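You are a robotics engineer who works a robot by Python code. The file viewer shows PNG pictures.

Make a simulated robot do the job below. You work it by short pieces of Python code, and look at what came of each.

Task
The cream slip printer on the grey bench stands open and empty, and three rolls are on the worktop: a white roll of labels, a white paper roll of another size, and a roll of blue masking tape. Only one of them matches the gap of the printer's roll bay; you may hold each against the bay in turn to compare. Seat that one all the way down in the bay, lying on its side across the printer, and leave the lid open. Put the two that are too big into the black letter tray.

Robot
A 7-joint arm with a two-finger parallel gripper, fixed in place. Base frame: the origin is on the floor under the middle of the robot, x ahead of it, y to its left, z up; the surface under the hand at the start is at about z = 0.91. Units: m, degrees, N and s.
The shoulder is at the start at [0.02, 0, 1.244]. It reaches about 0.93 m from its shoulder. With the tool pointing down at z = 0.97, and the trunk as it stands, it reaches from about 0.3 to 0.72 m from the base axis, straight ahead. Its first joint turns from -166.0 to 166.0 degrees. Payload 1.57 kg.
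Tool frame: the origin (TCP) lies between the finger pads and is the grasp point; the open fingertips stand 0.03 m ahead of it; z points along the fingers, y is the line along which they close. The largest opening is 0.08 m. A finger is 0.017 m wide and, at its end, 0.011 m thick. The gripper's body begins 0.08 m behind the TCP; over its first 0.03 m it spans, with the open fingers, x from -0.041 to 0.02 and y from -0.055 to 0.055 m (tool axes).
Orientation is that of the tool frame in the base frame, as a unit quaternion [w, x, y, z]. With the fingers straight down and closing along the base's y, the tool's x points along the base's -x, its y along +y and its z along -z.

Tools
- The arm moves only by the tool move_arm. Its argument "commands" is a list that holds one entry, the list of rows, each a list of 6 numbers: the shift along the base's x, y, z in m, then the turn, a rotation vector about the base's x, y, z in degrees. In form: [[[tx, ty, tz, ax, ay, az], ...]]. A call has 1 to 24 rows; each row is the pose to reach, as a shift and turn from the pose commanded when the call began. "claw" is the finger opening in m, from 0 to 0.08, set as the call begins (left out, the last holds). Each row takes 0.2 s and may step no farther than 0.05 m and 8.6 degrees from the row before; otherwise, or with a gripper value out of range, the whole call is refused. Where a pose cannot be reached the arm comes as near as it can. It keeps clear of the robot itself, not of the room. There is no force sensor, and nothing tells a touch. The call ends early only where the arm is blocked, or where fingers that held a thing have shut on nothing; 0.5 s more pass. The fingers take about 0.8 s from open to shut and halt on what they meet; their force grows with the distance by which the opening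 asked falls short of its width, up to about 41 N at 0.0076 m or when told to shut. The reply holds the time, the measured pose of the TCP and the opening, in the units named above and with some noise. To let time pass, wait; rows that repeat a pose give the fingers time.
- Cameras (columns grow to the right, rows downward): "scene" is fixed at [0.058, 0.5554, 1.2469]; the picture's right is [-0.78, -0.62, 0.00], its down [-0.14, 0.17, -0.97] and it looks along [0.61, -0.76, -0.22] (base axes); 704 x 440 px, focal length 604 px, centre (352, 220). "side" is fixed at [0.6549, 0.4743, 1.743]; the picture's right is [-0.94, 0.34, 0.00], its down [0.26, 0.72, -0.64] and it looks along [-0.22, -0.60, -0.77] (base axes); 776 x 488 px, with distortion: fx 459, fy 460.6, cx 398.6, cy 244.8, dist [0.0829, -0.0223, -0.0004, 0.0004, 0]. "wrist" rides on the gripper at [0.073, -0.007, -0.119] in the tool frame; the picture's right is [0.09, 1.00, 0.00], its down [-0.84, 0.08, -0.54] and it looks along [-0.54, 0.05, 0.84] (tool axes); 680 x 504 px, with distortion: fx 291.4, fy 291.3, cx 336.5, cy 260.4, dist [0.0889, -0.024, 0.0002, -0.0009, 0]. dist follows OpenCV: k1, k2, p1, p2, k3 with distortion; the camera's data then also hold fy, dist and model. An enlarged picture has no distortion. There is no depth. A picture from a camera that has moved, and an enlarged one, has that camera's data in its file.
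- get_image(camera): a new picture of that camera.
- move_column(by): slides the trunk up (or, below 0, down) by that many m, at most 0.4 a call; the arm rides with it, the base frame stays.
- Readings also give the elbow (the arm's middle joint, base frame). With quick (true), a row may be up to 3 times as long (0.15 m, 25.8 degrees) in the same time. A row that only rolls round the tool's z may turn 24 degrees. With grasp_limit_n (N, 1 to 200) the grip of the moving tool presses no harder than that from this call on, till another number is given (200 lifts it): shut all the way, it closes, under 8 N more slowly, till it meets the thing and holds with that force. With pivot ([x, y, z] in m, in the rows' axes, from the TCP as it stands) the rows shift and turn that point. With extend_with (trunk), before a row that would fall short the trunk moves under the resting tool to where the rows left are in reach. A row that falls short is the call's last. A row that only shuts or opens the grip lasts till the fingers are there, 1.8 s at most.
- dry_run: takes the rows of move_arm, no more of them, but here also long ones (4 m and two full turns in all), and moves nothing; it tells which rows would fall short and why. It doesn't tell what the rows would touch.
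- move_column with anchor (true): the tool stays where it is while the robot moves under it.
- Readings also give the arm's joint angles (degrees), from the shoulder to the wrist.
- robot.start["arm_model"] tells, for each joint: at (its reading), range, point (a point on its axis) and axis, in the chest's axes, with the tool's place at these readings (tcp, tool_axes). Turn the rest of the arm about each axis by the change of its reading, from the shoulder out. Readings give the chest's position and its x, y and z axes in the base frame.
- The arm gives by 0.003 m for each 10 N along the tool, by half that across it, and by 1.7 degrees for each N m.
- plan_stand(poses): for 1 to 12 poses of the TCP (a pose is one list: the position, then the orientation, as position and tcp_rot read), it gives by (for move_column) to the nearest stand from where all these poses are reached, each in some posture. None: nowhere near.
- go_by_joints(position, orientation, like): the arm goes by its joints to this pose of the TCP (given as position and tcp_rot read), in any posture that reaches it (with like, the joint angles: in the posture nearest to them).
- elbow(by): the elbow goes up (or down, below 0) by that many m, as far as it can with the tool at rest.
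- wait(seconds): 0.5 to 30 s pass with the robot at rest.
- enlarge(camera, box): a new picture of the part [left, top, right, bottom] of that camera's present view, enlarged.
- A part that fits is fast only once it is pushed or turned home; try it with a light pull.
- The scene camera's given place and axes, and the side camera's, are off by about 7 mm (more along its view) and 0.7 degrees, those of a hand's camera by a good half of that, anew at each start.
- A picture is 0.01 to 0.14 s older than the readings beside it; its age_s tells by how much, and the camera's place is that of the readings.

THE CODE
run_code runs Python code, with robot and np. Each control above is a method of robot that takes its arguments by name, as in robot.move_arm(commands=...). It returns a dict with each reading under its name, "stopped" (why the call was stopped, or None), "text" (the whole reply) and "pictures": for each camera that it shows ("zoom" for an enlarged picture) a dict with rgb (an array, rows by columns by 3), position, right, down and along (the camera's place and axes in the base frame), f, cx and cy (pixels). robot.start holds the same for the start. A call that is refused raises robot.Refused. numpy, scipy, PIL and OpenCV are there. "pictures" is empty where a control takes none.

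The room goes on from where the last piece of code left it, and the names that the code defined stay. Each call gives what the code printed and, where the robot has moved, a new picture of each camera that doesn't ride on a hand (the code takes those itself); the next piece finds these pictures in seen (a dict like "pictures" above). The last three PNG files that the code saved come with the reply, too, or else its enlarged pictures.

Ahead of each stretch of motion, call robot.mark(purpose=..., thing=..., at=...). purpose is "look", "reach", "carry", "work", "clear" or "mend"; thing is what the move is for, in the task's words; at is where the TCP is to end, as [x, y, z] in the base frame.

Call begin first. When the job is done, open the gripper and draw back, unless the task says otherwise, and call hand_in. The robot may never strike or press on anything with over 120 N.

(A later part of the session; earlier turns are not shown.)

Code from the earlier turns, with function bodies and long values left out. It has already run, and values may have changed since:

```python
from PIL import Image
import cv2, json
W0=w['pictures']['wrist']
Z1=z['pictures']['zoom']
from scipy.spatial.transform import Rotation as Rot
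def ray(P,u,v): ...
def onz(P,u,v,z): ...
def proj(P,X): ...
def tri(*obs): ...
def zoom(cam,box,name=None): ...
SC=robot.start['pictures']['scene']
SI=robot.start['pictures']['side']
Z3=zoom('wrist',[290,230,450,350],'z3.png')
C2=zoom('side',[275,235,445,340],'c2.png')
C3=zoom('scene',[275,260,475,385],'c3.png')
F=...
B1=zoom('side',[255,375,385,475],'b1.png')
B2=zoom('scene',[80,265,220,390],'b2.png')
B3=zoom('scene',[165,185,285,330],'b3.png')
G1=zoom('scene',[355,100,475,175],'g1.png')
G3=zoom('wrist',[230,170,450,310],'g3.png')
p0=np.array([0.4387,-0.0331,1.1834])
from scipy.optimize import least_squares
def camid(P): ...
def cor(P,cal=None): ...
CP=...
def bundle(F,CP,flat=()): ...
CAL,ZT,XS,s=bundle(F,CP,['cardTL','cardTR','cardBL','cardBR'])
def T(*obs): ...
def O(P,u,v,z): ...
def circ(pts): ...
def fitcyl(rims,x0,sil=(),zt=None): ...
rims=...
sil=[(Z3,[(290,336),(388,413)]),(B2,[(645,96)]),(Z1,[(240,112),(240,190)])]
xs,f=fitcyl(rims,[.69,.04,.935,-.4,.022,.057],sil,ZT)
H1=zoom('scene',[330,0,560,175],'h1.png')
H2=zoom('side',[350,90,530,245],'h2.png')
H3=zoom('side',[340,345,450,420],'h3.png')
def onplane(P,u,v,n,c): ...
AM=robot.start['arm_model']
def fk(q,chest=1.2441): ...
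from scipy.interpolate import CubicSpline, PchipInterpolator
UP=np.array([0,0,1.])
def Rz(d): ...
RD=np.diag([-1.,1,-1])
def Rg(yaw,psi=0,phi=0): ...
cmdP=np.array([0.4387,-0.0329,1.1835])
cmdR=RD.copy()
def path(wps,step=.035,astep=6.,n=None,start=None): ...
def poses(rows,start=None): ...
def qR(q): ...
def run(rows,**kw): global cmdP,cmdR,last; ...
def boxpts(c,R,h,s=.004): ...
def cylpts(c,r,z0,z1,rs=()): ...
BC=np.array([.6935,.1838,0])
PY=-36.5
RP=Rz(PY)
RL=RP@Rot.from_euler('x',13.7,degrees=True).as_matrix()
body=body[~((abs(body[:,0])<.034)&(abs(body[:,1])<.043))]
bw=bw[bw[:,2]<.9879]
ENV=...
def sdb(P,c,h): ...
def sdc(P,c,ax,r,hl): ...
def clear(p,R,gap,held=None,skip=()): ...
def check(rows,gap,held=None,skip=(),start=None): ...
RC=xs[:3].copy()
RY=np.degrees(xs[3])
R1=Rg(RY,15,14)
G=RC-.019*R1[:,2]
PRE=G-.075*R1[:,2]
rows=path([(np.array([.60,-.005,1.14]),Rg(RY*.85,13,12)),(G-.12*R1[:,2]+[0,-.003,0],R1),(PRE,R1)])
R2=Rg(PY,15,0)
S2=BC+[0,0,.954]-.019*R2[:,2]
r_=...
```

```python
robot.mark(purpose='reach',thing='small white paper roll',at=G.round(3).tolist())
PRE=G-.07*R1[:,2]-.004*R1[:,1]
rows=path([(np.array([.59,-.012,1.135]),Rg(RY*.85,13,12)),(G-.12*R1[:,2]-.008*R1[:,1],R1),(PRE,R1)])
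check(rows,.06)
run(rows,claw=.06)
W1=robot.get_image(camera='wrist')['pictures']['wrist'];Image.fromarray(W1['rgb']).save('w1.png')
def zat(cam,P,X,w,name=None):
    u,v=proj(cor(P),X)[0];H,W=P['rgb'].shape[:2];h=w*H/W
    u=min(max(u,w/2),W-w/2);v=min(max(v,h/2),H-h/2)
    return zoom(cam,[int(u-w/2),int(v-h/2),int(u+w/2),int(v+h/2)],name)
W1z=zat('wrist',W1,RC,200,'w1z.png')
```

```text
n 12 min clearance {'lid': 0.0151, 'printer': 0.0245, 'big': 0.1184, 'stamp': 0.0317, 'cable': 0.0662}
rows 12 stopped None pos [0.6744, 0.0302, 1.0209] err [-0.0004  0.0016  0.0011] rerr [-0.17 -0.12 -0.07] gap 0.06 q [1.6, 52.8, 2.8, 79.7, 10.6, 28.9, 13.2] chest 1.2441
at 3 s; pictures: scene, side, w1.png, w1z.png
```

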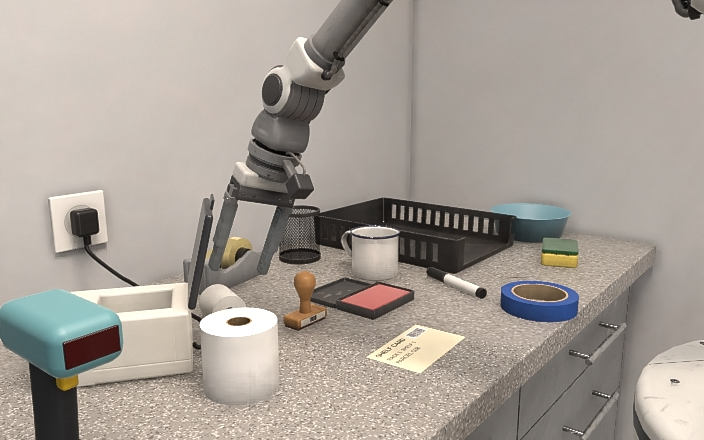

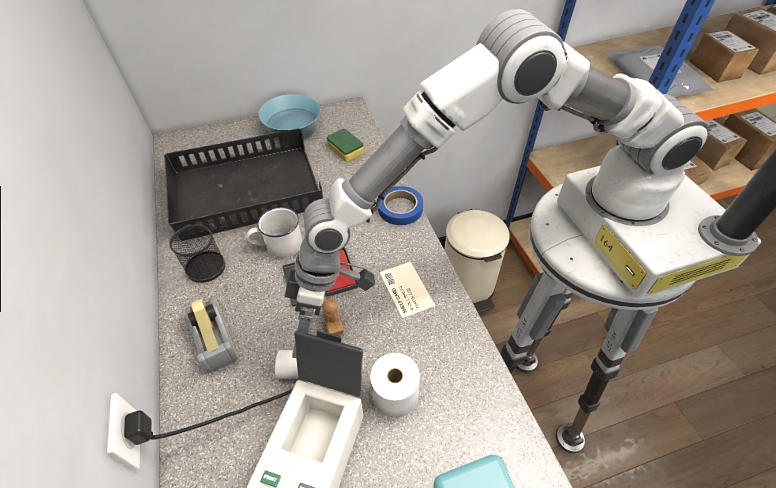

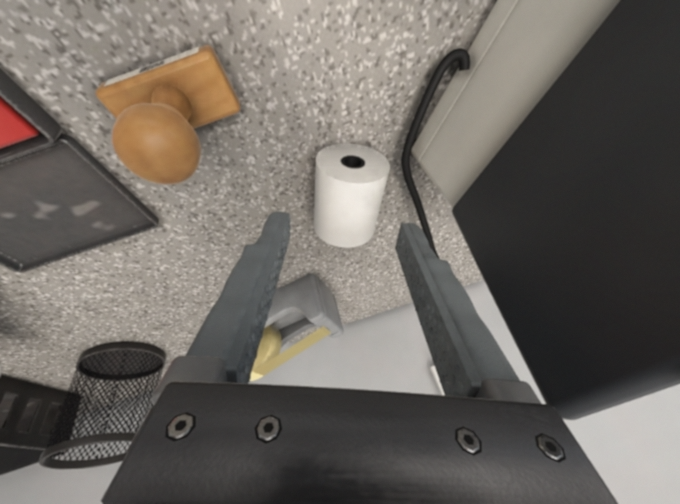

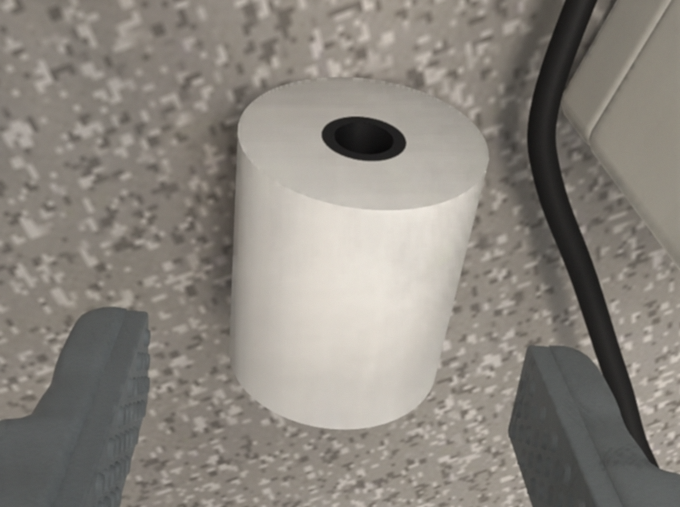

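```python
print(T((W1z,364,138),(Z3,377,320.5)))
print(T((W1,157,143),*F['stampball']))
rims2=[(W1z,-1,[(237,130),(345,78),(440,100),(488,158),(390,210),(290,188)]),(W1z,1,[(238,385),(340,429),(420,402)])]
sil2=[(W1z,[(234,250),(463,265),(231,340),(440,360)])]
xs2,f=fitcyl(rims+rims2+rims2,xs,sil+sil2+sil2);print(xs2,np.degrees(xs2[3]),f)
print(xs)
```

```text
(array([0.6857, 0.0556, 0.9293]), [0.00011986703406031824, 0.00011986703406027584])
(array([ 0.6161, -0.0297,  0.9732]), [0.0016392702785317558, 0.0007220543275382564, 0.0005993432438465527, 0.0007042908043750676])
[ 0.7054  0.0445  0.9382 -0.3438  0.0242  0.0562] -19.69965838880265 [ 1.2481  1.3854  1.1093  0.0232  0.6732  0.3461  0.5306  0.2239  0.5237
  0.9895  0.9069  1.1019  0.4141  1.0196  0.9066  0.0556  0.5112  0.7976
  0.4164  0.6825  0.6474  0.0267  0.3095  0.0879  0.2813  0.5112  0.7976
  0.4164  0.6825  0.6474  0.0267  0.3095  0.0879  0.2813  0.8152 -0.6889
 -0.0664  0.7816  0.3828 -0.6983  0.7886 -0.6757  0.7417 -0.6983  0.7886
 -0.6757  0.7417]
[ 0.7049  0.0439  0.9374 -0.3514  0.0244  0.0568]
at 3 s; pictures: none, as the robot has not moved
```

```python
def campose(n=8):
    Ps=[robot.get_image(camera='wrist')['pictures']['wrist'] for i in range(n)]
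    Q=dict(Ps[-1])
    for k in('position','right','down','along'): Q[k]=np.mean([P[k] for P in Ps],0)
    return Q,np.std([P['position'] for P in Ps],0),np.std([P['along'] for P in Ps],0)
Q,s1,s2=campose(5);print(Q['position'],W1z['position'],s1,s2)
RC=np.array([.7052,.0441,.9377]);G=RC-.020*R1[:,2]
rows=path([(G-.035*R1[:,2]-.001*R1[:,1],R1),(G-.0005*R1[:,1],R1)],step=.02)
check(rows,.06)
r=run(rows)
if not r['stopped'] and np.linalg.norm(np.array(r['position'])-cmdP)<.003:
    run(np.zeros((1,6)),claw=0,grasp_limit_n=22)
W2=robot.get_image(camera='wrist')['pictures']['wrist'];Image.fromarray(W2['rgb']).save('w2.png')
W2z=zat('wrist',W2,RC,260,'w2z.png')
```

```text
[0.5678 0.0384 1.1108] [0.5678 0.0384 1.1108] [0. 0. 0.] [0. 0. 0.]
n 6 min clearance {'lid': 0.0106, 'printer': 0.0097, 'big': 0.0592, 'stamp': 0.0297, 'cable': 0.0035}
rows 6 stopped None pos [0.6979, 0.0406, 0.9552] err [-0.0007 -0.0004 -0.0011] rerr [-0.17 -0.12 -0.07] gap 0.06 q [0.3, 62.9, 2.5, 70.9, 10.6, 27.5, 13.8] chest 1.2441
rows 1 stopped None pos [0.6981, 0.0405, 0.9551] err [-0.0005 -0.0005 -0.0012] rerr [-0.17 -0.12 -0.07] gap 0.0488 q [0.3, 62.9, 2.6, 70.9, 10.6, 27.5, 13.8] chest 1.2441
at 5 s; pictures: scene, side, w2.png, w2z.png
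```

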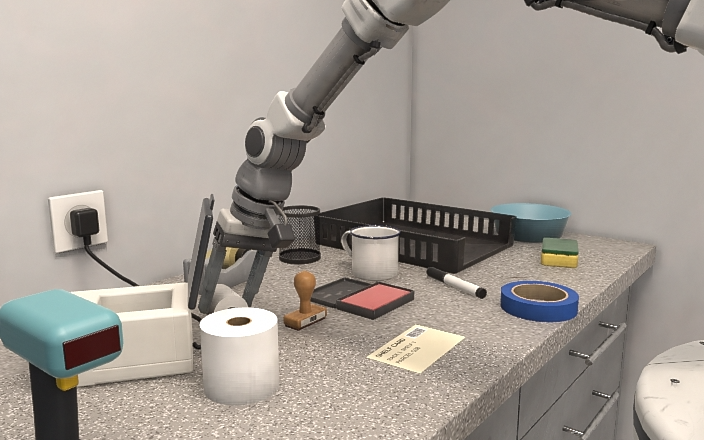

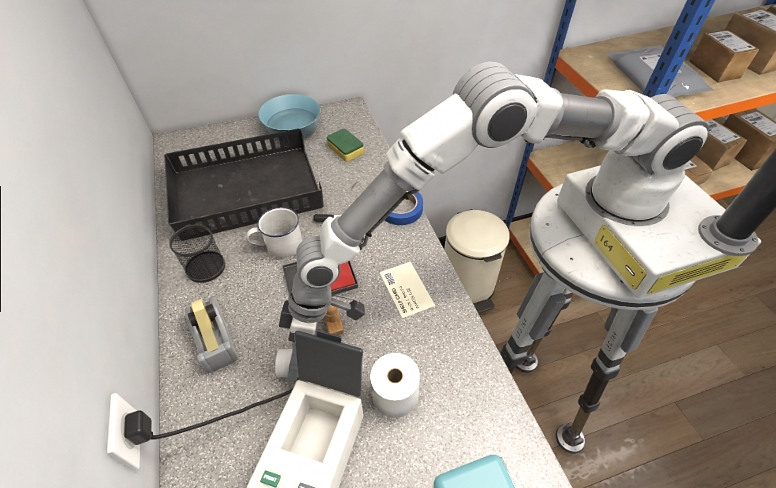

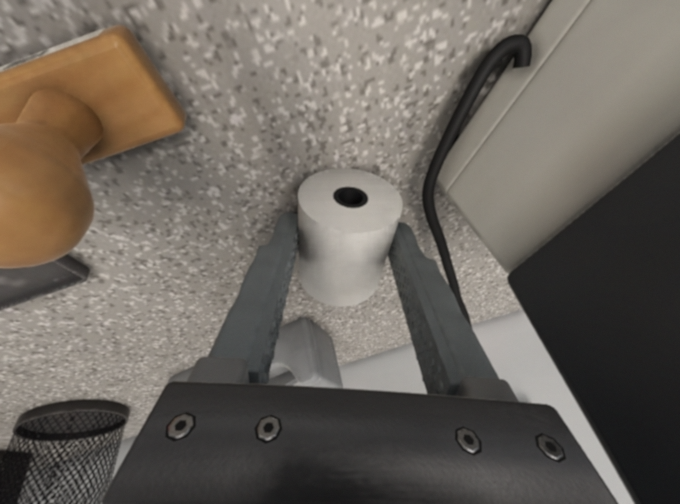

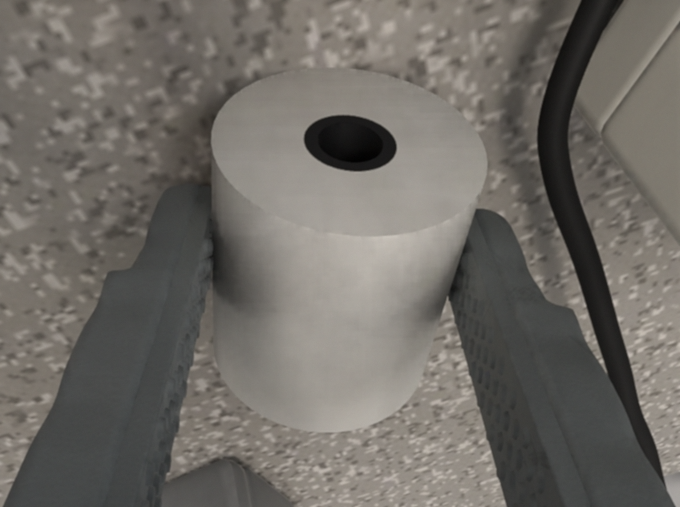

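```python
held=(np.array([0,0,.019]),R1.T@np.array([np.cos(xs[3]),np.sin(xs[3]),0]),.025,.029)
def at(c,R): return (np.array(c)-.019*R[:,2],R)
wps=[(cmdP-.06*R1[:,2]-.002*R1[:,1],R1),
     at([.676,.018,1.095],Rg(RY-1,15,13)),
     at([.672,.052,1.158],Rg(RY-5,15,9)),
     at([.676,.125,1.160],Rg(RY-11,15,4)),
     at([.688,.180,1.095],Rg(PY+.5,15,.3)),
     at(BC+[0,0,1.033],R2)]
rows=path(wps,step=.032)
check(rows,.049,held);print(robot.dry_run(commands=[rows.tolist()])['text'])
for p,R in poses(rows): print(p,clear(p,R,.049,held))
```

```text
n 17 min clearance {'lid': 0.0156, 'printer': 0.0138, 'big': 0.0592, 'stamp': 0.0333, 'cable': 0.0084}
every row is in reach
[0.6928 0.0388 0.9687] {'lid': 0.0171, 'printer': 0.0154, 'big': 0.0694, 'stamp': 0.0347, 'cable': 0.0143}
[0.6833 0.0347 0.9925] {'lid': 0.0184, 'printer': 0.0194, 'big': 0.0913, 'stamp': 0.0332, 'cable': 0.0378}
[0.6771 0.0297 1.022 ] {'lid': 0.0183, 'printer': 0.0281, 'big': 0.1041, 'stamp': 0.0389, 'cable': 0.064}
[0.6741 0.0238 1.0519] {'lid': 0.0179, 'printer': 0.0528, 'big': 0.1103, 'stamp': 0.0457, 'cable': 0.0923}
[0.6719 0.0185 1.082 ] {'lid': 0.0165, 'printer': 0.0812, 'big': 0.1228, 'stamp': 0.0637, 'cable': 0.1213}
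[0.67   0.0159 1.1124] {'lid': 0.0191, 'printer': 0.1072, 'big': 0.1393, 'stamp': 0.0897, 'cable': 0.15}
[0.6682 0.0228 1.142 ] {'lid': 0.0215, 'printer': 0.1293, 'big': 0.1544, 'stamp': 0.1187, 'cable': 0.1754}
[0.6667 0.0385 1.1681] {'lid': 0.0305, 'printer': 0.1476, 'big': 0.1669, 'stamp': 0.1467, 'cable': 0.1956}
[0.6667 0.0665 1.177 ] {'lid': 0.0229, 'printer': 0.1495, 'big': 0.1653, 'stamp': 0.1633, 'cable': 0.1984}
[0.6685 0.0971 1.178 ] {'lid': 0.023, 'printer': 0.1469, 'big': 0.1604, 'stamp': 0.1773, 'cable': 0.1961}
[0.6713 0.1275 1.1783] {'lid': 0.0322, 'printer': 0.147, 'big': 0.1587, 'stamp': 0.1946, 'cable': 0.1968}
[0.6755 0.1537 1.1641] {'lid': 0.0342, 'printer': 0.1328, 'big': 0.1476, 'stamp': 0.2016, 'cable': 0.1863}
[0.6799 0.1724 1.1404] {'lid': 0.037, 'printer': 0.1093, 'big': 0.1307, 'stamp': 0.1998, 'cable': 0.1681}
[0.6841 0.183  1.1122] {'lid': 0.0407, 'printer': 0.081, 'big': 0.1124, 'stamp': 0.1935, 'cable': 0.146}
[0.6873 0.1858 1.0819] {'lid': 0.0375, 'printer': 0.0509, 'big': 0.0946, 'stamp': 0.1839, 'cable': 0.1213}
[0.689  0.1866 1.0605] {'lid': 0.0341, 'printer': 0.0301, 'big': 0.0846, 'stamp': 0.1788, 'cable': 0.1049}
[0.6895 0.1867 1.0514] {'lid': 0.0323, 'printer': 0.0215, 'big': 0.0813, 'stamp': 0.177, 'cable': 0.0982}
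at 5 s; pictures: scene, side
```

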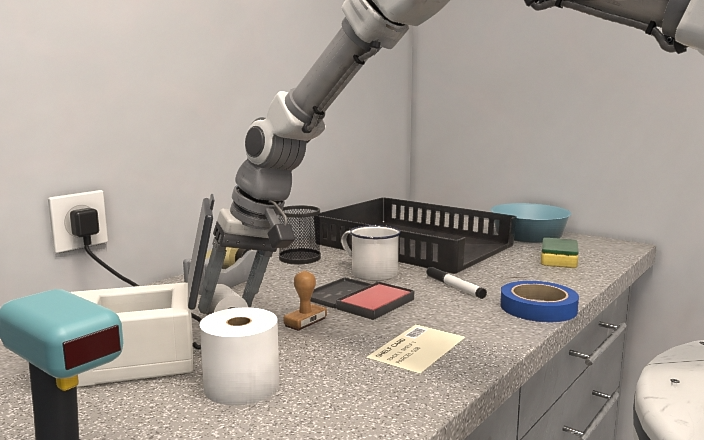

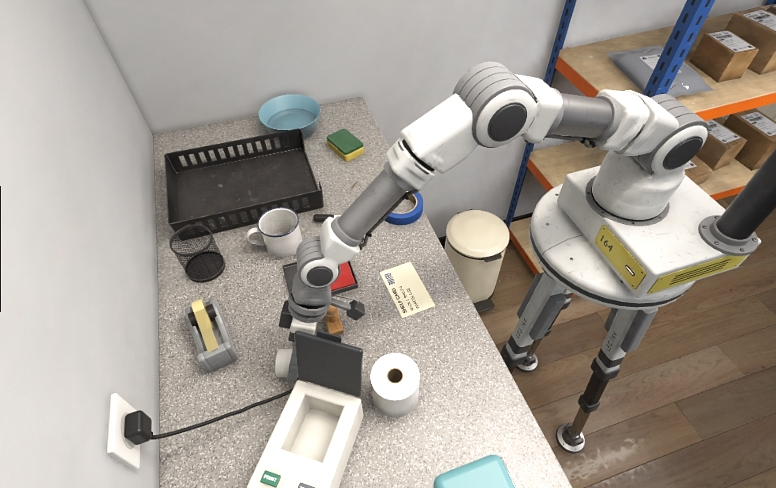

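```python
robot.mark(purpose='carry',thing='small white paper roll',at=S2.round(3).tolist())
rows=path(wps,step=.028)
run(rows)
W3=robot.get_image(camera='wrist')['pictures']['wrist']
W3z=zat('wrist',W3,BC+[0,0,1.0],280,'w3z.png')
S3=zoom('side',[255,375,385,475],'s3.png')
C3b=zoom('scene',[60,225,220,325],'c3b.png')
```

```text
rows 19 stopped stopped in row 9: the held thing left the tool; the commanded pose is now the measured one pos [0.669, 0.0283, 1.1536] err [-0.0205 -0.1584  0.1022] rerr [ 9.81 -5.63 13.84] gap 0.0149 q [-2.7, 40.8, -2.1, 76.8, 7.5, 44.3, 20.9] chest 1.2441
time_s: 7.8
position: [0.669, 0.0283, 1.1536]
tcp_rot: [0.147, 0.206, 0.965, 0.07]
finger_gap: 0.0149
joint angles: [-2.7, 40.8, -2.1, 76.8, 7.5, 44.3, 20.9]
elbow: [0.2826, 0.0107, 1.4933]
joints allow a turn about the tool's z of: [180.0, -230.0]
trunk travel left (down, up): [-0.424, 0.056]
chest position: [0.0001, -0.0001, 1.2441]
chest axes: [[1.0, 0.0, 0.0], [0.0, 1.0, 0.0], [0.0, 0.0, 1.0]]
stopped in row 9: the held thing left the tool; the commanded pose is now the measured one
at 8 s; pictures: scene, side, w3z.png, s3.png, c3b.png
```

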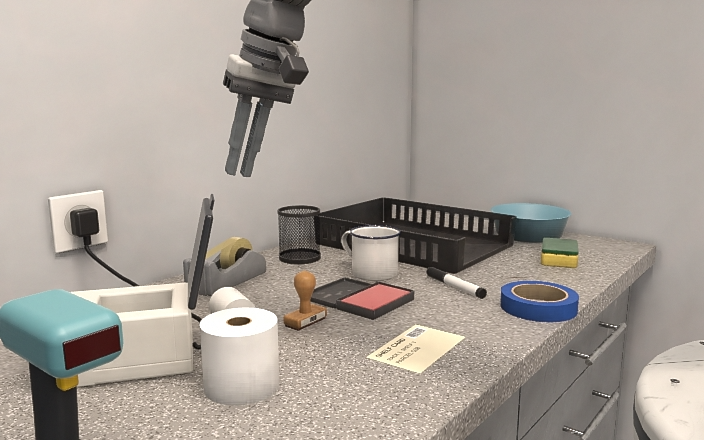

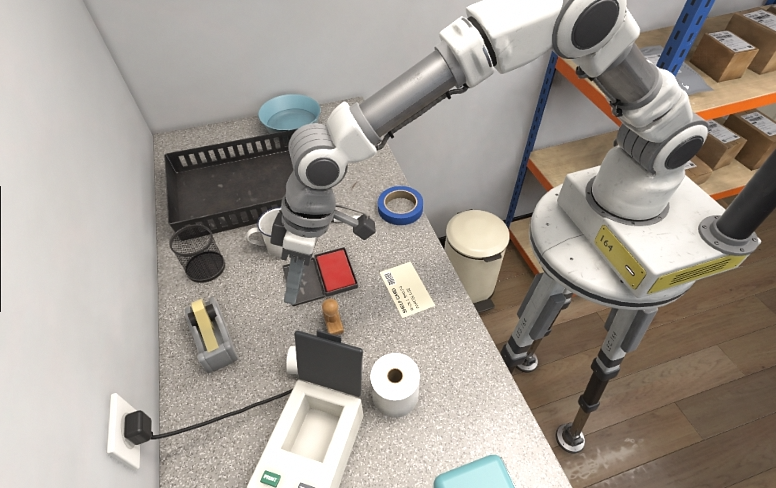

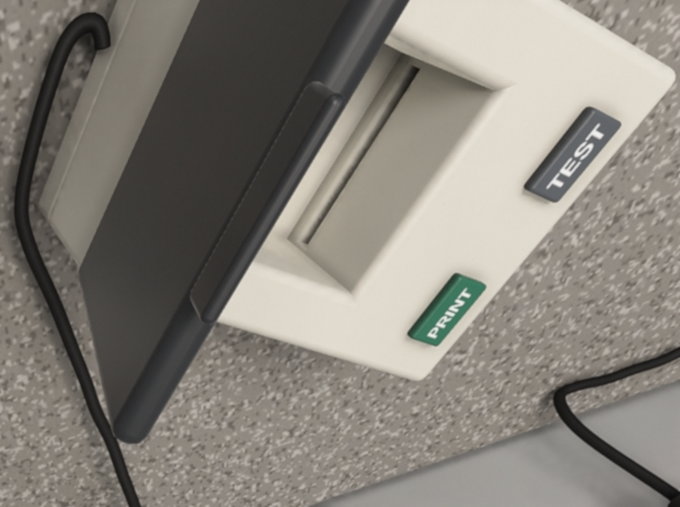

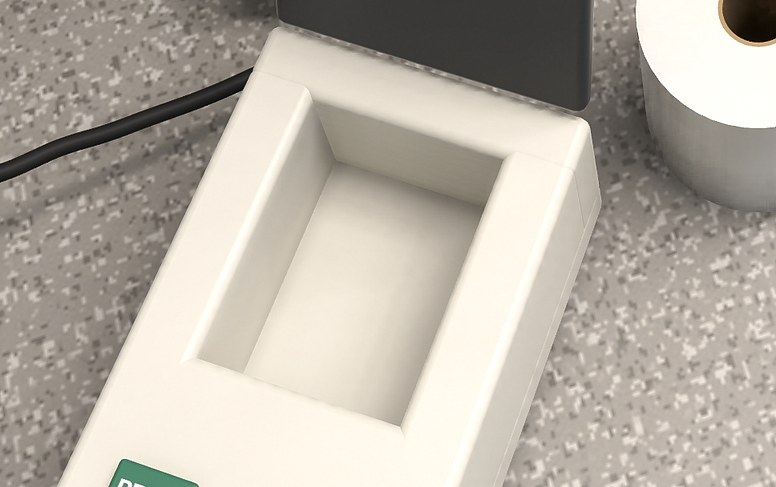

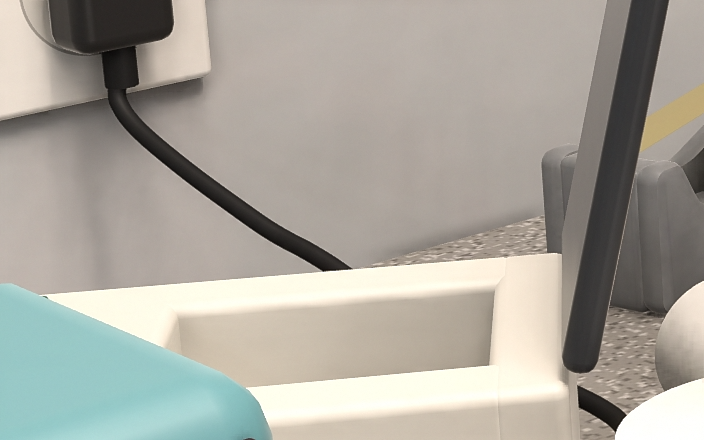

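```python
def resync(r):
    global cmdP,cmdR
    cmdP=np.array(r['position']);cmdR=qR(r['tcp_rot'])
resync(last)
W4=robot.get_image(camera='wrist')['pictures']['wrist'];Image.fromarray(W4['rgb']).resize((1360,1008),Image.LANCZOS).save('w4.png')
S4=zoom('side',[250,295,380,395],'s4.png')
C4=zoom('scene',[180,255,330,345],'c4.png')
```

```text
at 8 s; pictures: w4.png, s4.png, c4.png
```

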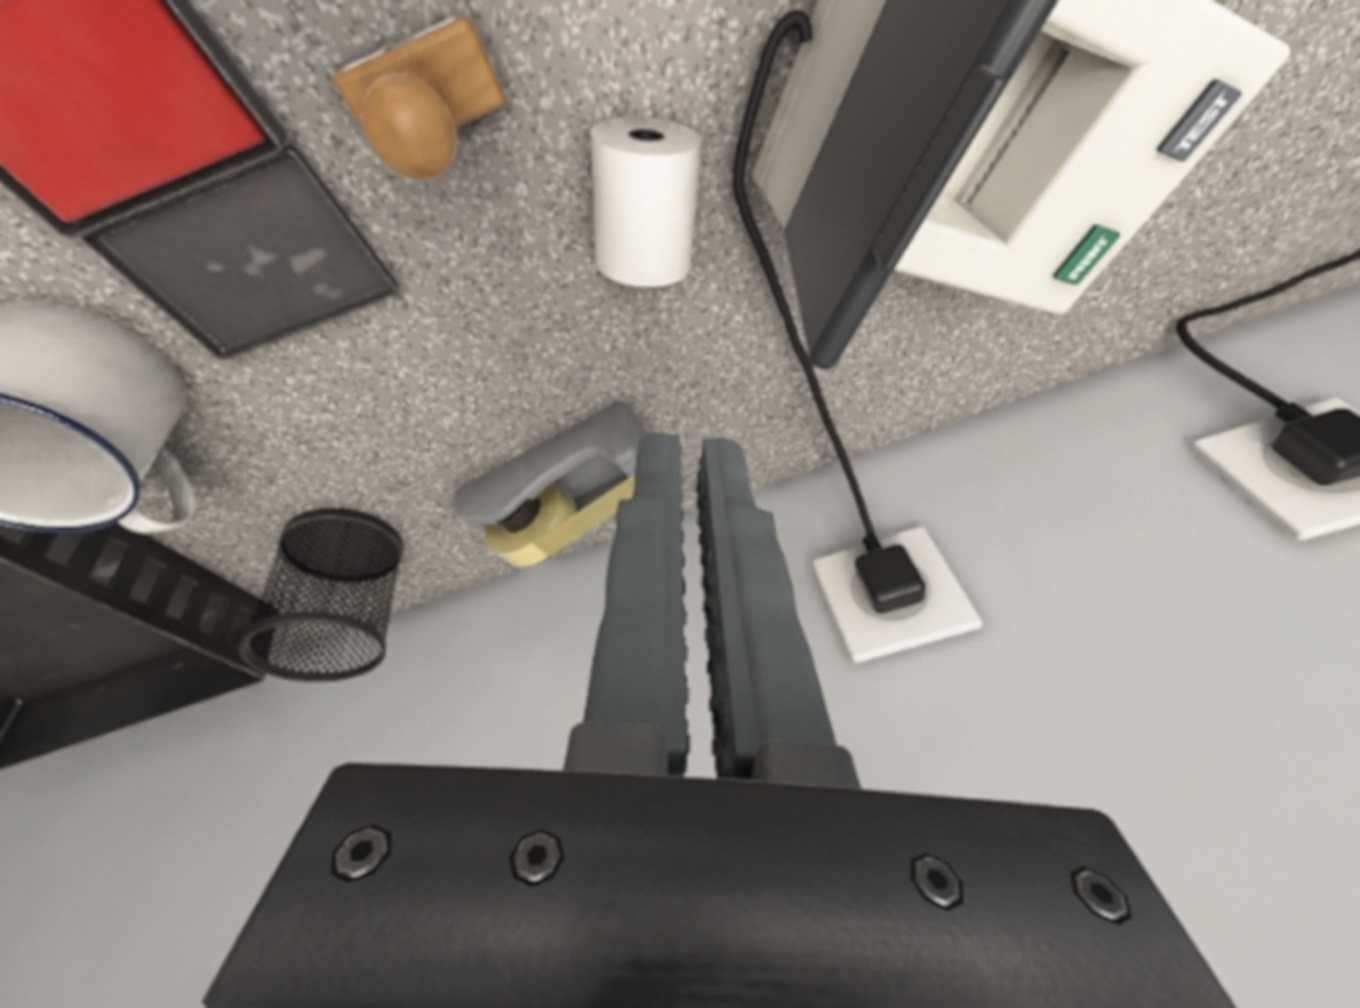

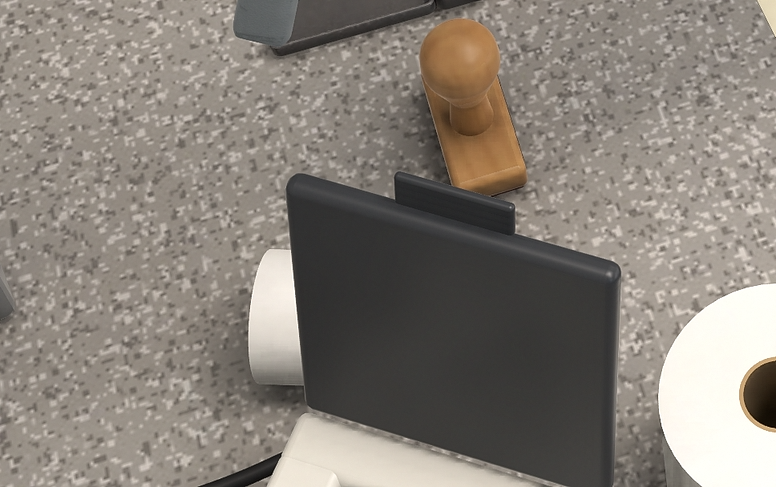

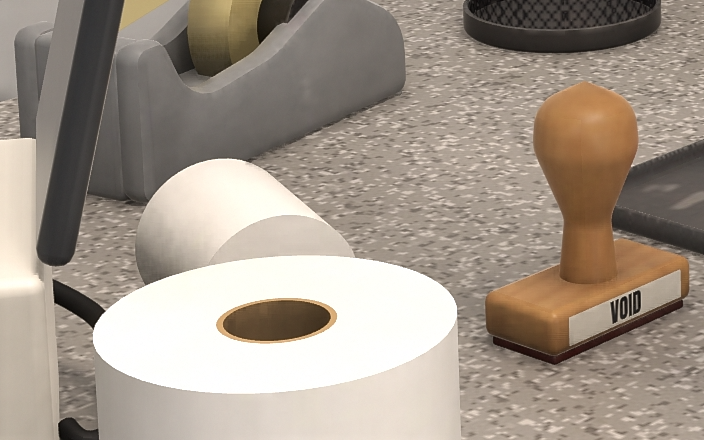

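```python
W4z=zoom('wrist',[240,40,410,166],'w4z.png')
# where the roll sat in the grip
rimsG=[(W2z,-1,[(211,137),(250,85),(335,68),(440,96),(487,165),(460,215),(370,236),(270,212)]),(W2z,1,[(222,380),(270,420),(330,432),(400,408)])]
silG=[(W2z,[(213,300),(443,320),(462,255)])]
xg,f=fitcyl(rimsG,xs,silG,ZT);print(xg,f)
Rm=Rot.from_rotvec([-.17,-.12,-.07],degrees=True).as_matrix()@R1
print('in tool',Rm.T@(xg[:3]-np.array([0.6981,0.0405,0.9551])))
print('lid now',T((S4,616,268),(B3,304,96)),proj(cor(S4),[0.5963,0.1412,1.0986]),proj(cor(Z1),[0.5963,0.1412,1.0986]))
print('bay front near',T((W3z,497,91),(B1,403,430)),'far',T((W3z,355,297),(B1,193,359),(B2,175,107)))
T1=zoom('scene',[190,110,310,185],'t1.png')
T2=zoom('wrist',[285,200,405,290],'t2.png')
```

```text
[ 0.7053  0.0426  0.9373 -0.3544  0.0243  0.055 ] [ 0.0731  0.0899  0.1324  0.1366  0.3268  0.1355  0.1697  0.1226  0.3107
  0.0483  0.1094  0.0915 -0.122   0.3869 -0.0442 -0.0079]
in tool [-0.001   0.0001  0.0193]
lid now (array([0.5957, 0.1415, 1.0988]), [0.0008652481431988601, 0.000865248143198746]) [[613.257  270.8287]] [[445.6704 113.3639]]
bay front near (array([0.693 , 0.2388, 0.9869]), [0.001775372946413725, 0.0017753729464136166]) far (array([0.7478, 0.1981, 0.9884]), [0.0012419408618830929, 0.0006003065708293183, 0.000943321194968186])
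at 8 s; pictures: w4z.png, t1.png, t2.png
```

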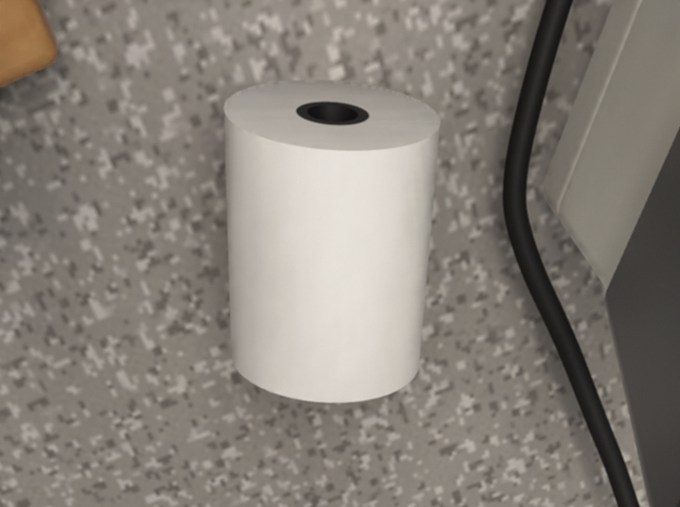

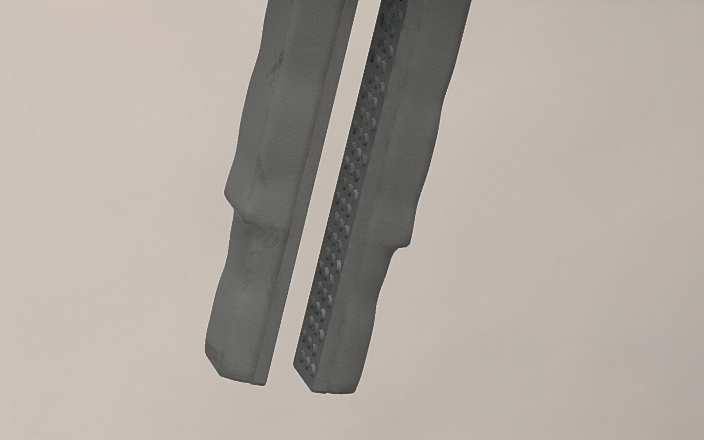

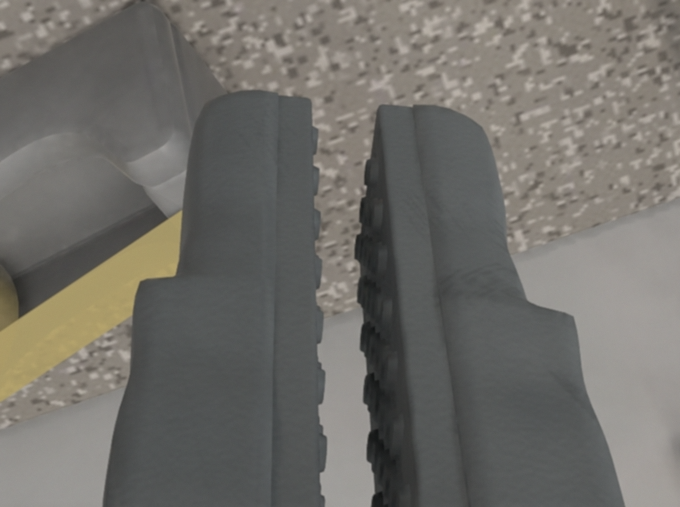

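```python
rims4=[(W4z,-1,[(223.5,108),(262,86),(330,79),(400,91),(440,121),(400,146),(340,150),(265,139)]),(W4z,1,[(240,376),(280,396),(335,402),(395,391)]),
       (C4,1,[(135,243),(160,187),(205,160),(141,276)]),(C4,-1,[(211,262),(245,226),(292,215),(335,232)])]
sil4=[(W4z,[(227,220),(231,330),(432,220),(422,340)]),(C4,[(290,193)]),(S4,[(283,249.5),(285,385)])]
x4,f=fitcyl(rims4,[.683,.04,.937,-.4,.0244,.057],sil4);print(x4,np.degrees(x4[3]),f,x4[:2]@[.94,-.342])
x4w,f=fitcyl(rims4[:2],x4,sil4[:1],ZT);print(x4w,np.degrees(x4w[3]),f)
B3n=zoom('scene',[165,185,285,330])
Z1n=zoom('side',[230,310,450,488])
def gray(a): g=cv2.GaussianBlur(cv2.cvtColor(a,cv2.COLOR_RGB2GRAY),(3,3),0).astype(float);return g/g.mean()*128
for nm,(A,B) in {'d1':(B3,B3n),'d2':(Z1,Z1n)}.items():
    a,b=gray(A['rgb']),gray(B['rgb']);Image.fromarray(np.clip(np.dstack([a,b,b]),0,255).astype('uint8')).save(nm+'.png')
```

```text
[ 0.6868  0.0436  0.9374 -0.3748  0.0242  0.0564] -21.47286652624683 [ 0.3949  0.7652  0.0499  0.354   1.2147  0.4804  0.3488  0.4264  0.2698
  0.3489  0.1713  0.6533  1.0735  1.3183  0.613   0.4556  1.9408  0.8591
  0.3763  0.5464 -0.4649 -0.6552  1.4224  1.64    0.4872  1.339  -0.1958] 0.630643036639515
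[ 0.6872  0.0444  0.9377 -0.3659  0.0246  0.0563] -20.964374955112856 [ 0.1855  0.3948  0.1644  0.1474  0.034   0.0209  0.0916  0.0308  0.4422
  0.1344  0.2566  0.2101 -0.0353  0.0067  0.0539  0.022   0.0029]
at 8 s; pictures: d1.png, d2.png
```

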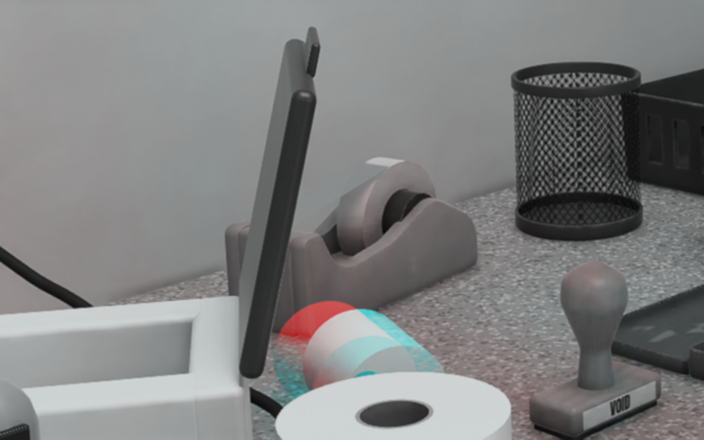

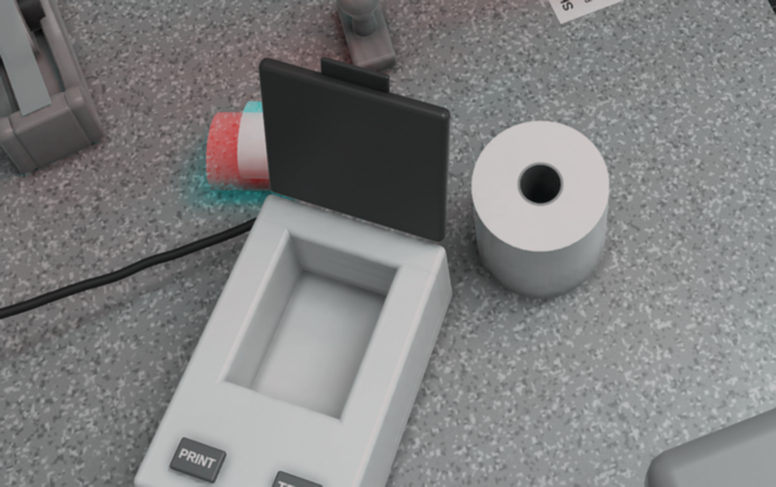

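```python
def rect(P,z,x0,x1,y0,y1,s=.0005,cal=None):
    X,Y=np.meshgrid(np.arange(x0,x1,s),np.arange(y0,y1,s));Q=cor(P,cal)
    Pw=np.c_[X.ravel(),Y.ravel(),np.full(X.size,z)]
    uv=proj(Q,Pw);d=Pw-Q['position'];bad=(d@Q['along'])/np.linalg.norm(d,axis=1)<.55;uv[bad]=-9
    uv=uv.astype('float32').reshape(*X.shape,2)
    return cv2.remap(P['rgb'],uv[...,0],uv[...,1],cv2.INTER_CUBIC),uv
box=(.5,.86,-.14,.14)
views={'W0':W0,'Z3':Z3,'G3':G3,'W1':W1,'W1z':W1z,'W2':W2,'W2z':W2z,'W4':W4,'W4z':W4z,'S4':S4,'Z1':Z1,'C2':C2,'C4':C4,'C3':C3}
RE={k:rect(P,ZT,*box) for k,P in views.items()}
def hp(a):
    g=cv2.cvtColor(a,cv2.COLOR_RGB2GRAY).astype('float32');return cv2.GaussianBlur(g,(0,0),1.5)-cv2.GaussianBlur(g,(0,0),6),g
def match(a,b,h=24,m=16,thr=.6):
    A,ga=hp(RE[a][0]);B,gb=hp(RE[b][0]);out=[]
    for i in range(h+m,A.shape[0]-h-m,30):
        for j in range(h+m,A.shape[1]-h-m,30):
            pa,pb=ga[i-h:i+h,j-h:j+h],gb[i-h:i+h,j-h:j+h]
            if min(pa.min(),pb.min())<50: continue
            if max(cv2.GaussianBlur(pa,(0,0),5).std(),cv2.GaussianBlur(pb,(0,0),5).std())>9: continue
            c=cv2.matchTemplate(B[i-h-m:i+h+m,j-h-m:j+h+m],A[i-h:i+h,j-h:j+h],cv2.TM_CCOEFF_NORMED)
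            y,x=np.unravel_index(c.argmax(),c.shape)
            if c.max()<thr or min(x,y)==0 or max(x,y)==2*m or A[i-h:i+h,j-h:j+h].std()<3: continue
            dx=x-m+.5*(c[y,x-1]-c[y,x+1])/(c[y,x-1]-2*c[y,x]+c[y,x+1]);dy=y-m+.5*(c[y-1,x]-c[y+1,x])/(c[y-1,x]-2*c[y,x]+c[y+1,x])
            Xb=[box[0]+(j+dx)*.0005,box[2]+(i+dy)*.0005,ZT]
            out.append((RE[a][1][i,j].astype(float),proj(cor(views[b]),Xb)[0],dx*.5,dy*.5))
    return out
M={}
for a,b in[('G3','W1'),('Z3','W1'),('G3','W2'),('W1','W2'),('Z3','W4'),('G3','W4'),('W1','W4'),('W2','W4'),('S4','W4'),('S4','W1'),('S4','Z3'),('C2','G3'),('C4','Z3'),('C4','W4'),('C3','G3')]:
    M[a,b]=match(a,b,thr=.45 if a in('C4','C3') else .6);d=np.array([m[2:] for m in M[a,b]])
    print(a,b,len(d),np.median(d,0) if len(d) else'',d.std(0) if len(d) else'')
```

```text
G3 W1 46 [1.8477 1.9495] [0.5117 0.7704]
Z3 W1 48 [1.7218 1.6936] [0.6784 0.624 ]
G3 W2 41 [1.8247 2.6329] [0.6896 1.2195]
W1 W2 57 [0.0382 0.4197] [0.5022 0.538 ]
Z3 W4 68 [2.3688 1.5627] [0.3707 0.2198]
G3 W4 49 [2.5257 1.7267] [0.247  0.3028]
W1 W4 68 [ 1.15   -0.4393] [0.4178 0.4398]
W2 W4 64 [ 1.3903 -1.3765] [0.8664 1.0118]
S4 W4 71 [1.0966 1.535 ] [0.3818 0.3759]
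S4 W1 31 [-0.0066  2.5858] [0.843 0.677]
S4 Z3 50 [-1.0048 -0.1501] [0.16   0.0762]
C2 G3 51 [-0.5665  0.0486] [0.3968 0.3899]
C4 Z3 21 [ 1.9   -2.555] [0.4489 0.3987]
C4 W4 34 [ 4.3518 -1.0666] [0.1182 0.2095]
C3 G3 61 [ 0.7916 -1.5496] [0.5171 0.9305]
at 8 s; pictures: none, as the robot has not moved
```

```python
WP=[W0['position'],W1['position'],W2['position'],W4['position']];DV=np.zeros((len(WP),6))
cor0=cor
def cor(P,cal=None,dv=None):
    Q=cor0(P,cal);dv=DV if dv is None else dv
    for i,p in enumerate(WP):
        if np.allclose(P['position'],p,atol=1.5e-3):
            Q['position']=Q['position']+dv[i,:3];R=Rot.from_rotvec(dv[i,3:]).as_matrix()
            for k in('right','down','along'): Q[k]=R@Q[k]
            break
    return Q
def nrm(P,uv):
    K=np.array([[P['f'],0,P['cx']],[0,P.get('fy',P['f']),P['cy']],[0,0,1]])
    n=cv2.undistortPoints(np.array(uv,float).reshape(-1,1,2),K,np.array(P.get('dist',np.zeros(5)),float)).reshape(-1,2);return np.c_[n,np.ones(len(n))]
MM=[(views[a],nrm(views[a],[m[0] for m in v]),views[b],nrm(views[b],[m[1] for m in v])) for (a,b),v in M.items()]
F2=dict(F)
for k in('trayFarFront','trayNearFront','trayNearFrontB'): F2.pop(k)
F2['bayFarFront']=F['bayFarFront']+[(W3z,355,297)]
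F2['bayNearFront']=[(W3z,497,91),(B1,403,430)]
def res(x):
    cal=x[:18].reshape(3,6);dv=x[19:].reshape(-1,6);zt=x[18]
    r=[(cal/np.array([[.005,.005,.010,.008,.008,.008]]*2+[[.003,.003,.004,.005,.005,.005]])).ravel(),(dv/np.array([.0007]*3+[.002]*3)).ravel()]
    def gp(P,n):
        Q=cor(P,cal,dv);d=n@np.array([Q['right'],Q['down'],Q['along']]);return (Q['position']+d*((zt-Q['position'][2])/d[:,2])[:,None])[:,:2]
    for A,na,B,nb in MM: r.append(((gp(A,na)-gp(B,nb))/(.0015 if camid(A)==0 else .0006)).ravel())
    for k,obs in F2.items():
        X,e=tri(*[(cor(P,cal,dv),u,v) for P,u,v in obs]);r.append(np.array(e)/.0006)
        if k.startswith('card'): r.append([(X[2]-zt-.0003)/.0005])
    for Xi,obs in CP:
        Xi=W0['position']+dv[0,:3]+Rot.from_rotvec(dv[0,3:]).apply(Xi-W0['position'])
        for P,u,v in obs:
            o,d=ray(cor(P,cal,dv),u,v);e=(Xi-o)-d*((Xi-o)@d);r.append(e/.0005)
    return np.concatenate(r)
# the start picture's camera place belongs to the start readings
sh=np.array(robot.start['position'])-p0
CP=[(X+sh,o) for X,o in CP]
s=least_squares(res,np.r_[CAL.ravel(),ZT,DV.ravel()],x_scale=.005,loss='soft_l1')
CALold=CAL.copy();CAL=s.x[:18].reshape(3,6);ZT=s.x[18];DV=s.x[19:].reshape(-1,6)
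print(CAL,ZT,DV,s.cost,len(s.fun))
for k in F2: X,e=T(*F2[k]);print(k,X,np.array(e))
x4,f=fitcyl(rims4,x4,sil4);print('now',x4,np.degrees(x4[3]),np.abs(f).max())
x0_,f=fitcyl(rims+rims2,xs,sil+sil2);print('first',x0_,np.abs(f).max())
xg,f=fitcyl(rimsG,xs,silG,ZT);print('grip',xg,Rm.T@(xg[:3]-DV[2,:3]-np.array([0.6981,0.0405,0.9551])))
```

```text
[[-0.0034  0.0038  0.0013  0.0027 -0.003   0.0027]
 [-0.0021  0.0018  0.0134  0.0036 -0.0026 -0.0058]
 [-0.0055 -0.001   0.0005 -0.0008  0.0009 -0.0019]] 0.9102033056411454 [[ 0.0007  0.0002 -0.0004 -0.0004  0.0002 -0.0006]
 [ 0.     -0.      0.     -0.0012 -0.0001  0.0004]
 [-0.0004  0.     -0.0001  0.0003  0.0001  0.0002]
 [-0.0003 -0.0002  0.0007  0.0007 -0.0012 -0.0001]] 53.920577219859375 1627
cardTL [0.4823 0.0056 0.9107] [0.0004 0.0002 0.0002]
cardTR [ 0.4914 -0.1211  0.9104] [0.0003 0.0003 0.0001]
cardBR [ 0.4156 -0.1259  0.9109] [0.0002 0.0002 0.    ]
cardBL [0.4067 0.0001 0.9107] [0.0004 0.0002 0.0003]
stampball [ 0.6183 -0.0306  0.9719] [0.0004 0.0004 0.0004]
bighole [0.5476 0.1498 0.9877] [0.0006 0.0001 0.0005]
redcorner [ 0.5515 -0.1987  0.9238] [0.0008 0.0005 0.0007]
tapehole [ 0.3807 -0.2907  0.935 ] [0.0004 0.0004]
trayFarBack [ 0.8969 -0.6049  0.974 ] [0.0002 0.0002]
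bayFarBack [0.6985 0.1288 0.9863] [0.0005 0.0005]
bayNearBack [0.6422 0.1706 0.9871] [0.0002 0.0002]
bayFarFront [0.7503 0.1998 0.9871] [0.0003 0.0006 0.0004]
bayNearFront [0.6948 0.2408 0.985 ] [0.0008 0.0008]
now [ 0.6882  0.0434  0.9352 -0.3697  0.0248  0.0572] -21.18318877385977 0.6159682627442018
first [ 0.7081  0.0441  0.9358 -0.3473  0.0246  0.0571] 1.3268952951475232
grip [ 0.7077  0.0418  0.9352 -0.3526  0.025   0.0568] [-0.0033 -0.0002  0.0219]
at 8 s; pictures: none, as the robot has not moved
```

```python
print('lid near top',T((Z1,446,112),(B3,304,96))[0],'far top',T((Z1,264,62),(B3,294,43))[0],T((Z1,264,62),(B3,294,43),(W3z,130,430)))
print('tab near',T((Z1,388,75),(B3,316,42),(W3z,338,100)),'tab far',T((Z1,322,57),(B3,311,27),(W3z,211,320)))
print('cable',T((Z1,252,224),(Z3,455,405))[0],T((B2,530,194),(Z3,461.6,351))[0])
bay=np.array([O(B1,u,v,.9865) for u,v in[(311,93),(507,156),(403,430),(193,359)]]);print(bay.mean(0),np.linalg.norm(bay-np.roll(bay,1,0),axis=1))
for k in ENV: ENV[k]=ENV[k]+{'lid':[.0024,.001,0],'printer':[.0027,.0012,-.0012],'big':[.0017,.0008,-.0017],'stamp':[.0025,0,-.001],'cable':[.003,.0005,-.002]}[k]
RC=x4[:3].copy();RY=np.degrees(x4[3])
def lowest(p,R,gap): return min((p+R@[x,s_*(gap/2+y),.03])[2] for x in(-.0085,.0085) for y in(0,.011) for s_ in(-1,1))
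for psi in(10,12,15):
  for phi in(3,4,5,6,8):
    R=Rg(RY,psi,phi);g=RC-.011*R[:,2];print(psi,phi,round(lowest(g,R,.062),4),clear(g,R,.062))
```

```text
lid near top [0.5985 0.1421 1.0978] far top [0.6846 0.0797 1.0981] (array([0.6842, 0.0796, 1.0977]), [0.0005141065200422032, 0.0005894578890011843, 0.0007566875528330061])
tab near (array([0.6225, 0.1169, 1.1109]), [0.00012562823885199284, 0.0003200878038306973, 0.00033908563295698596]) tab far (array([0.6535, 0.0947, 1.1106]), [0.00032623841310764625, 0.00022174258185341452, 0.00017310052998362305])
cable [0.7223 0.0929 0.9369] [0.6966 0.0909 0.933 ]
[0.6963 0.1851 0.9865] [0.0885 0.0702 0.0879 0.0702]
10 3 0.9128 {'lid': -0.0025, 'printer': 0.0064, 'big': 0.0539, 'stamp': 0.0311, 'cable': 0.0024}
10 4 0.9121 {'lid': 0.0003, 'printer': 0.0068, 'big': 0.0545, 'stamp': 0.03, 'cable': 0.0023}
10 5 0.9114 {'lid': 0.0025, 'printer': 0.0071, 'big': 0.0551, 'stamp': 0.029, 'cable': 0.0022}
10 6 0.9107 {'lid': 0.0043, 'printer': 0.0074, 'big': 0.0556, 'stamp': 0.0279, 'cable': 0.0022}
10 8 0.9093 {'lid': 0.0076, 'printer': 0.0082, 'big': 0.0568, 'stamp': 0.0257, 'cable': 0.002}
12 3 0.9127 {'lid': -0.0009, 'printer': 0.0063, 'big': 0.0489, 'stamp': 0.0302, 'cable': 0.0024}
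12 4 0.912 {'lid': 0.0015, 'printer': 0.0068, 'big': 0.0494, 'stamp': 0.0291, 'cable': 0.0023}
12 5 0.9112 {'lid': 0.0027, 'printer': 0.0071, 'big': 0.05, 'stamp': 0.0281, 'cable': 0.0023}
12 6 0.9106 {'lid': 0.0044, 'printer': 0.0074, 'big': 0.0506, 'stamp': 0.027, 'cable': 0.0022}
12 8 0.9092 {'lid': 0.0076, 'printer': 0.0081, 'big': 0.0518, 'stamp': 0.0248, 'cable': 0.0021}
15 3 0.9125 {'lid': 0.0006, 'printer': 0.0063, 'big': 0.0412, 'stamp': 0.0291, 'cable': 0.0024}
15 4 0.9118 {'lid': 0.0033, 'printer': 0.0068, 'big': 0.0418, 'stamp': 0.0281, 'cable': 0.0024}
15 5 0.911 {'lid': 0.0045, 'printer': 0.0071, 'big': 0.0424, 'stamp': 0.027, 'cable': 0.0024}
15 6 0.9104 {'lid': 0.0059, 'printer': 0.0074, 'big': 0.0429, 'stamp': 0.0258, 'cable': 0.0024}
15 8 0.909 {'lid': 0.0091, 'printer': 0.0081, 'big': 0.0441, 'stamp': 0.0236, 'cable': 0.0024}
at 8 s; pictures: none, as the robot has not moved
```

```python
R1=Rg(RY,15,6);G=RC-.012*R1[:,2]-.0008*R1[:,1]
Ra=Rg(RY,15,11);PRE=RC-.068*Ra[:,2]-.001*Ra[:,1]
Rb=Rg(RY,15,12)
rows=path([(RC-.14*Rb[:,2]-.006*Rb[:,1]+[.012,-.004,0],Rb),(PRE,Ra)],step=.028)
check(rows,.058)
rows2=path([(RC-.04*Rg(RY,15,8.5)[:,2]-.0008*R1[:,1],Rg(RY,15,8.5)),(G,R1)],step=.018,start=(PRE,Ra))
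check(rows2,.058,start=(PRE,Ra));print(lowest(G,R1,.058),G,PRE,cmdP)
for p,R in poses(rows): print(p,clear(p,R,.058))
```

```text
n 8 min clearance {'lid': 0.0103, 'printer': 0.0211, 'big': 0.0964, 'stamp': 0.0206, 'cable': 0.0468}
n 6 min clearance {'lid': 0.0085, 'printer': 0.0102, 'big': 0.0439, 'stamp': 0.021, 'cable': 0.005}
0.9114407036651779 [0.6846 0.0427 0.9466] [0.6669 0.0372 0.9995] [0.669  0.0283 1.1536]
[0.6654 0.0259 1.143 ] {'lid': 0.0204, 'printer': 0.1374, 'big': 0.1759, 'stamp': 0.1183, 'cable': 0.1886}
[0.66   0.0228 1.1223] {'lid': 0.0107, 'printer': 0.1194, 'big': 0.159, 'stamp': 0.0967, 'cable': 0.1699}
[0.6559 0.0212 1.0973] {'lid': 0.0185, 'printer': 0.0976, 'big': 0.1403, 'stamp': 0.0713, 'cable': 0.1466}
[0.6542 0.0208 1.0719] {'lid': 0.0199, 'printer': 0.0763, 'big': 0.1249, 'stamp': 0.0464, 'cable': 0.1225}
[0.6554 0.0226 1.0466] {'lid': 0.0237, 'printer': 0.0556, 'big': 0.1144, 'stamp': 0.0251, 'cable': 0.0979}
[0.6599 0.0288 1.0224] {'lid': 0.022, 'printer': 0.0353, 'big': 0.1088, 'stamp': 0.0215, 'cable': 0.0723}
[0.6646 0.0346 1.0062] {'lid': 0.0186, 'printer': 0.0244, 'big': 0.1038, 'stamp': 0.0209, 'cable': 0.0544}
[0.6669 0.0372 0.9995] {'lid': 0.0167, 'printer': 0.0211, 'big': 0.0964, 'stamp': 0.021, 'cable': 0.0468}
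at 8 s; pictures: none, as the robot has not moved
```

```python
robot.mark(purpose='mend',thing='small white paper roll',at=G.round(3).tolist())
rows=path([(RC-.15*Rb[:,2]-.008*Rb[:,1]+[.016,-.005,0],Rb),(PRE,Ra)],step=.028);check(rows,.058)
run(rows,claw=.058)
W5=robot.get_image(camera='wrist')['pictures']['wrist']
W5z=zat('wrist',W5,RC,220)
def drawcyl(P,x,name,extra=()):
    im=P['rgb'].copy();a=np.array([np.cos(x[3]),np.sin(x[3]),0]);b=np.cross(UP,a);th=np.linspace(0,2*np.pi,40)
    for sg in(-1,1):
        for u,v in proj(cor(P),x[:3]+sg*a*x[5]/2+x[4]*(np.outer(np.cos(th),b)+np.outer(np.sin(th),UP))): cv2.circle(im,(int(round(u)),int(round(v))),1,(255,0,0),-1)
    for X in extra:
        u,v=proj(cor(P),X)[0];cv2.circle(im,(int(round(u)),int(round(v))),2,(0,160,0),-1)
    Image.fromarray(im).save(name)
drawcyl(W5z,x4,'w5z.png')
C5=zoom('scene',[150,180,350,335],'c5.png')
```

```text
n 8 min clearance {'lid': 0.0122, 'printer': 0.0211, 'big': 0.0964, 'stamp': 0.0205, 'cable': 0.0468}
rows 8 stopped None pos [0.666, 0.0383, 0.9993] err [-0.0009  0.0011 -0.0002] rerr [ 0.26 -0.26 -0.14] gap 0.058 q [-2.0, 54.0, -0.1, 80.9, 9.3, 27.1, 17.1] chest 1.2441
at 10 s; pictures: scene, side, w5z.png, c5.png
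```

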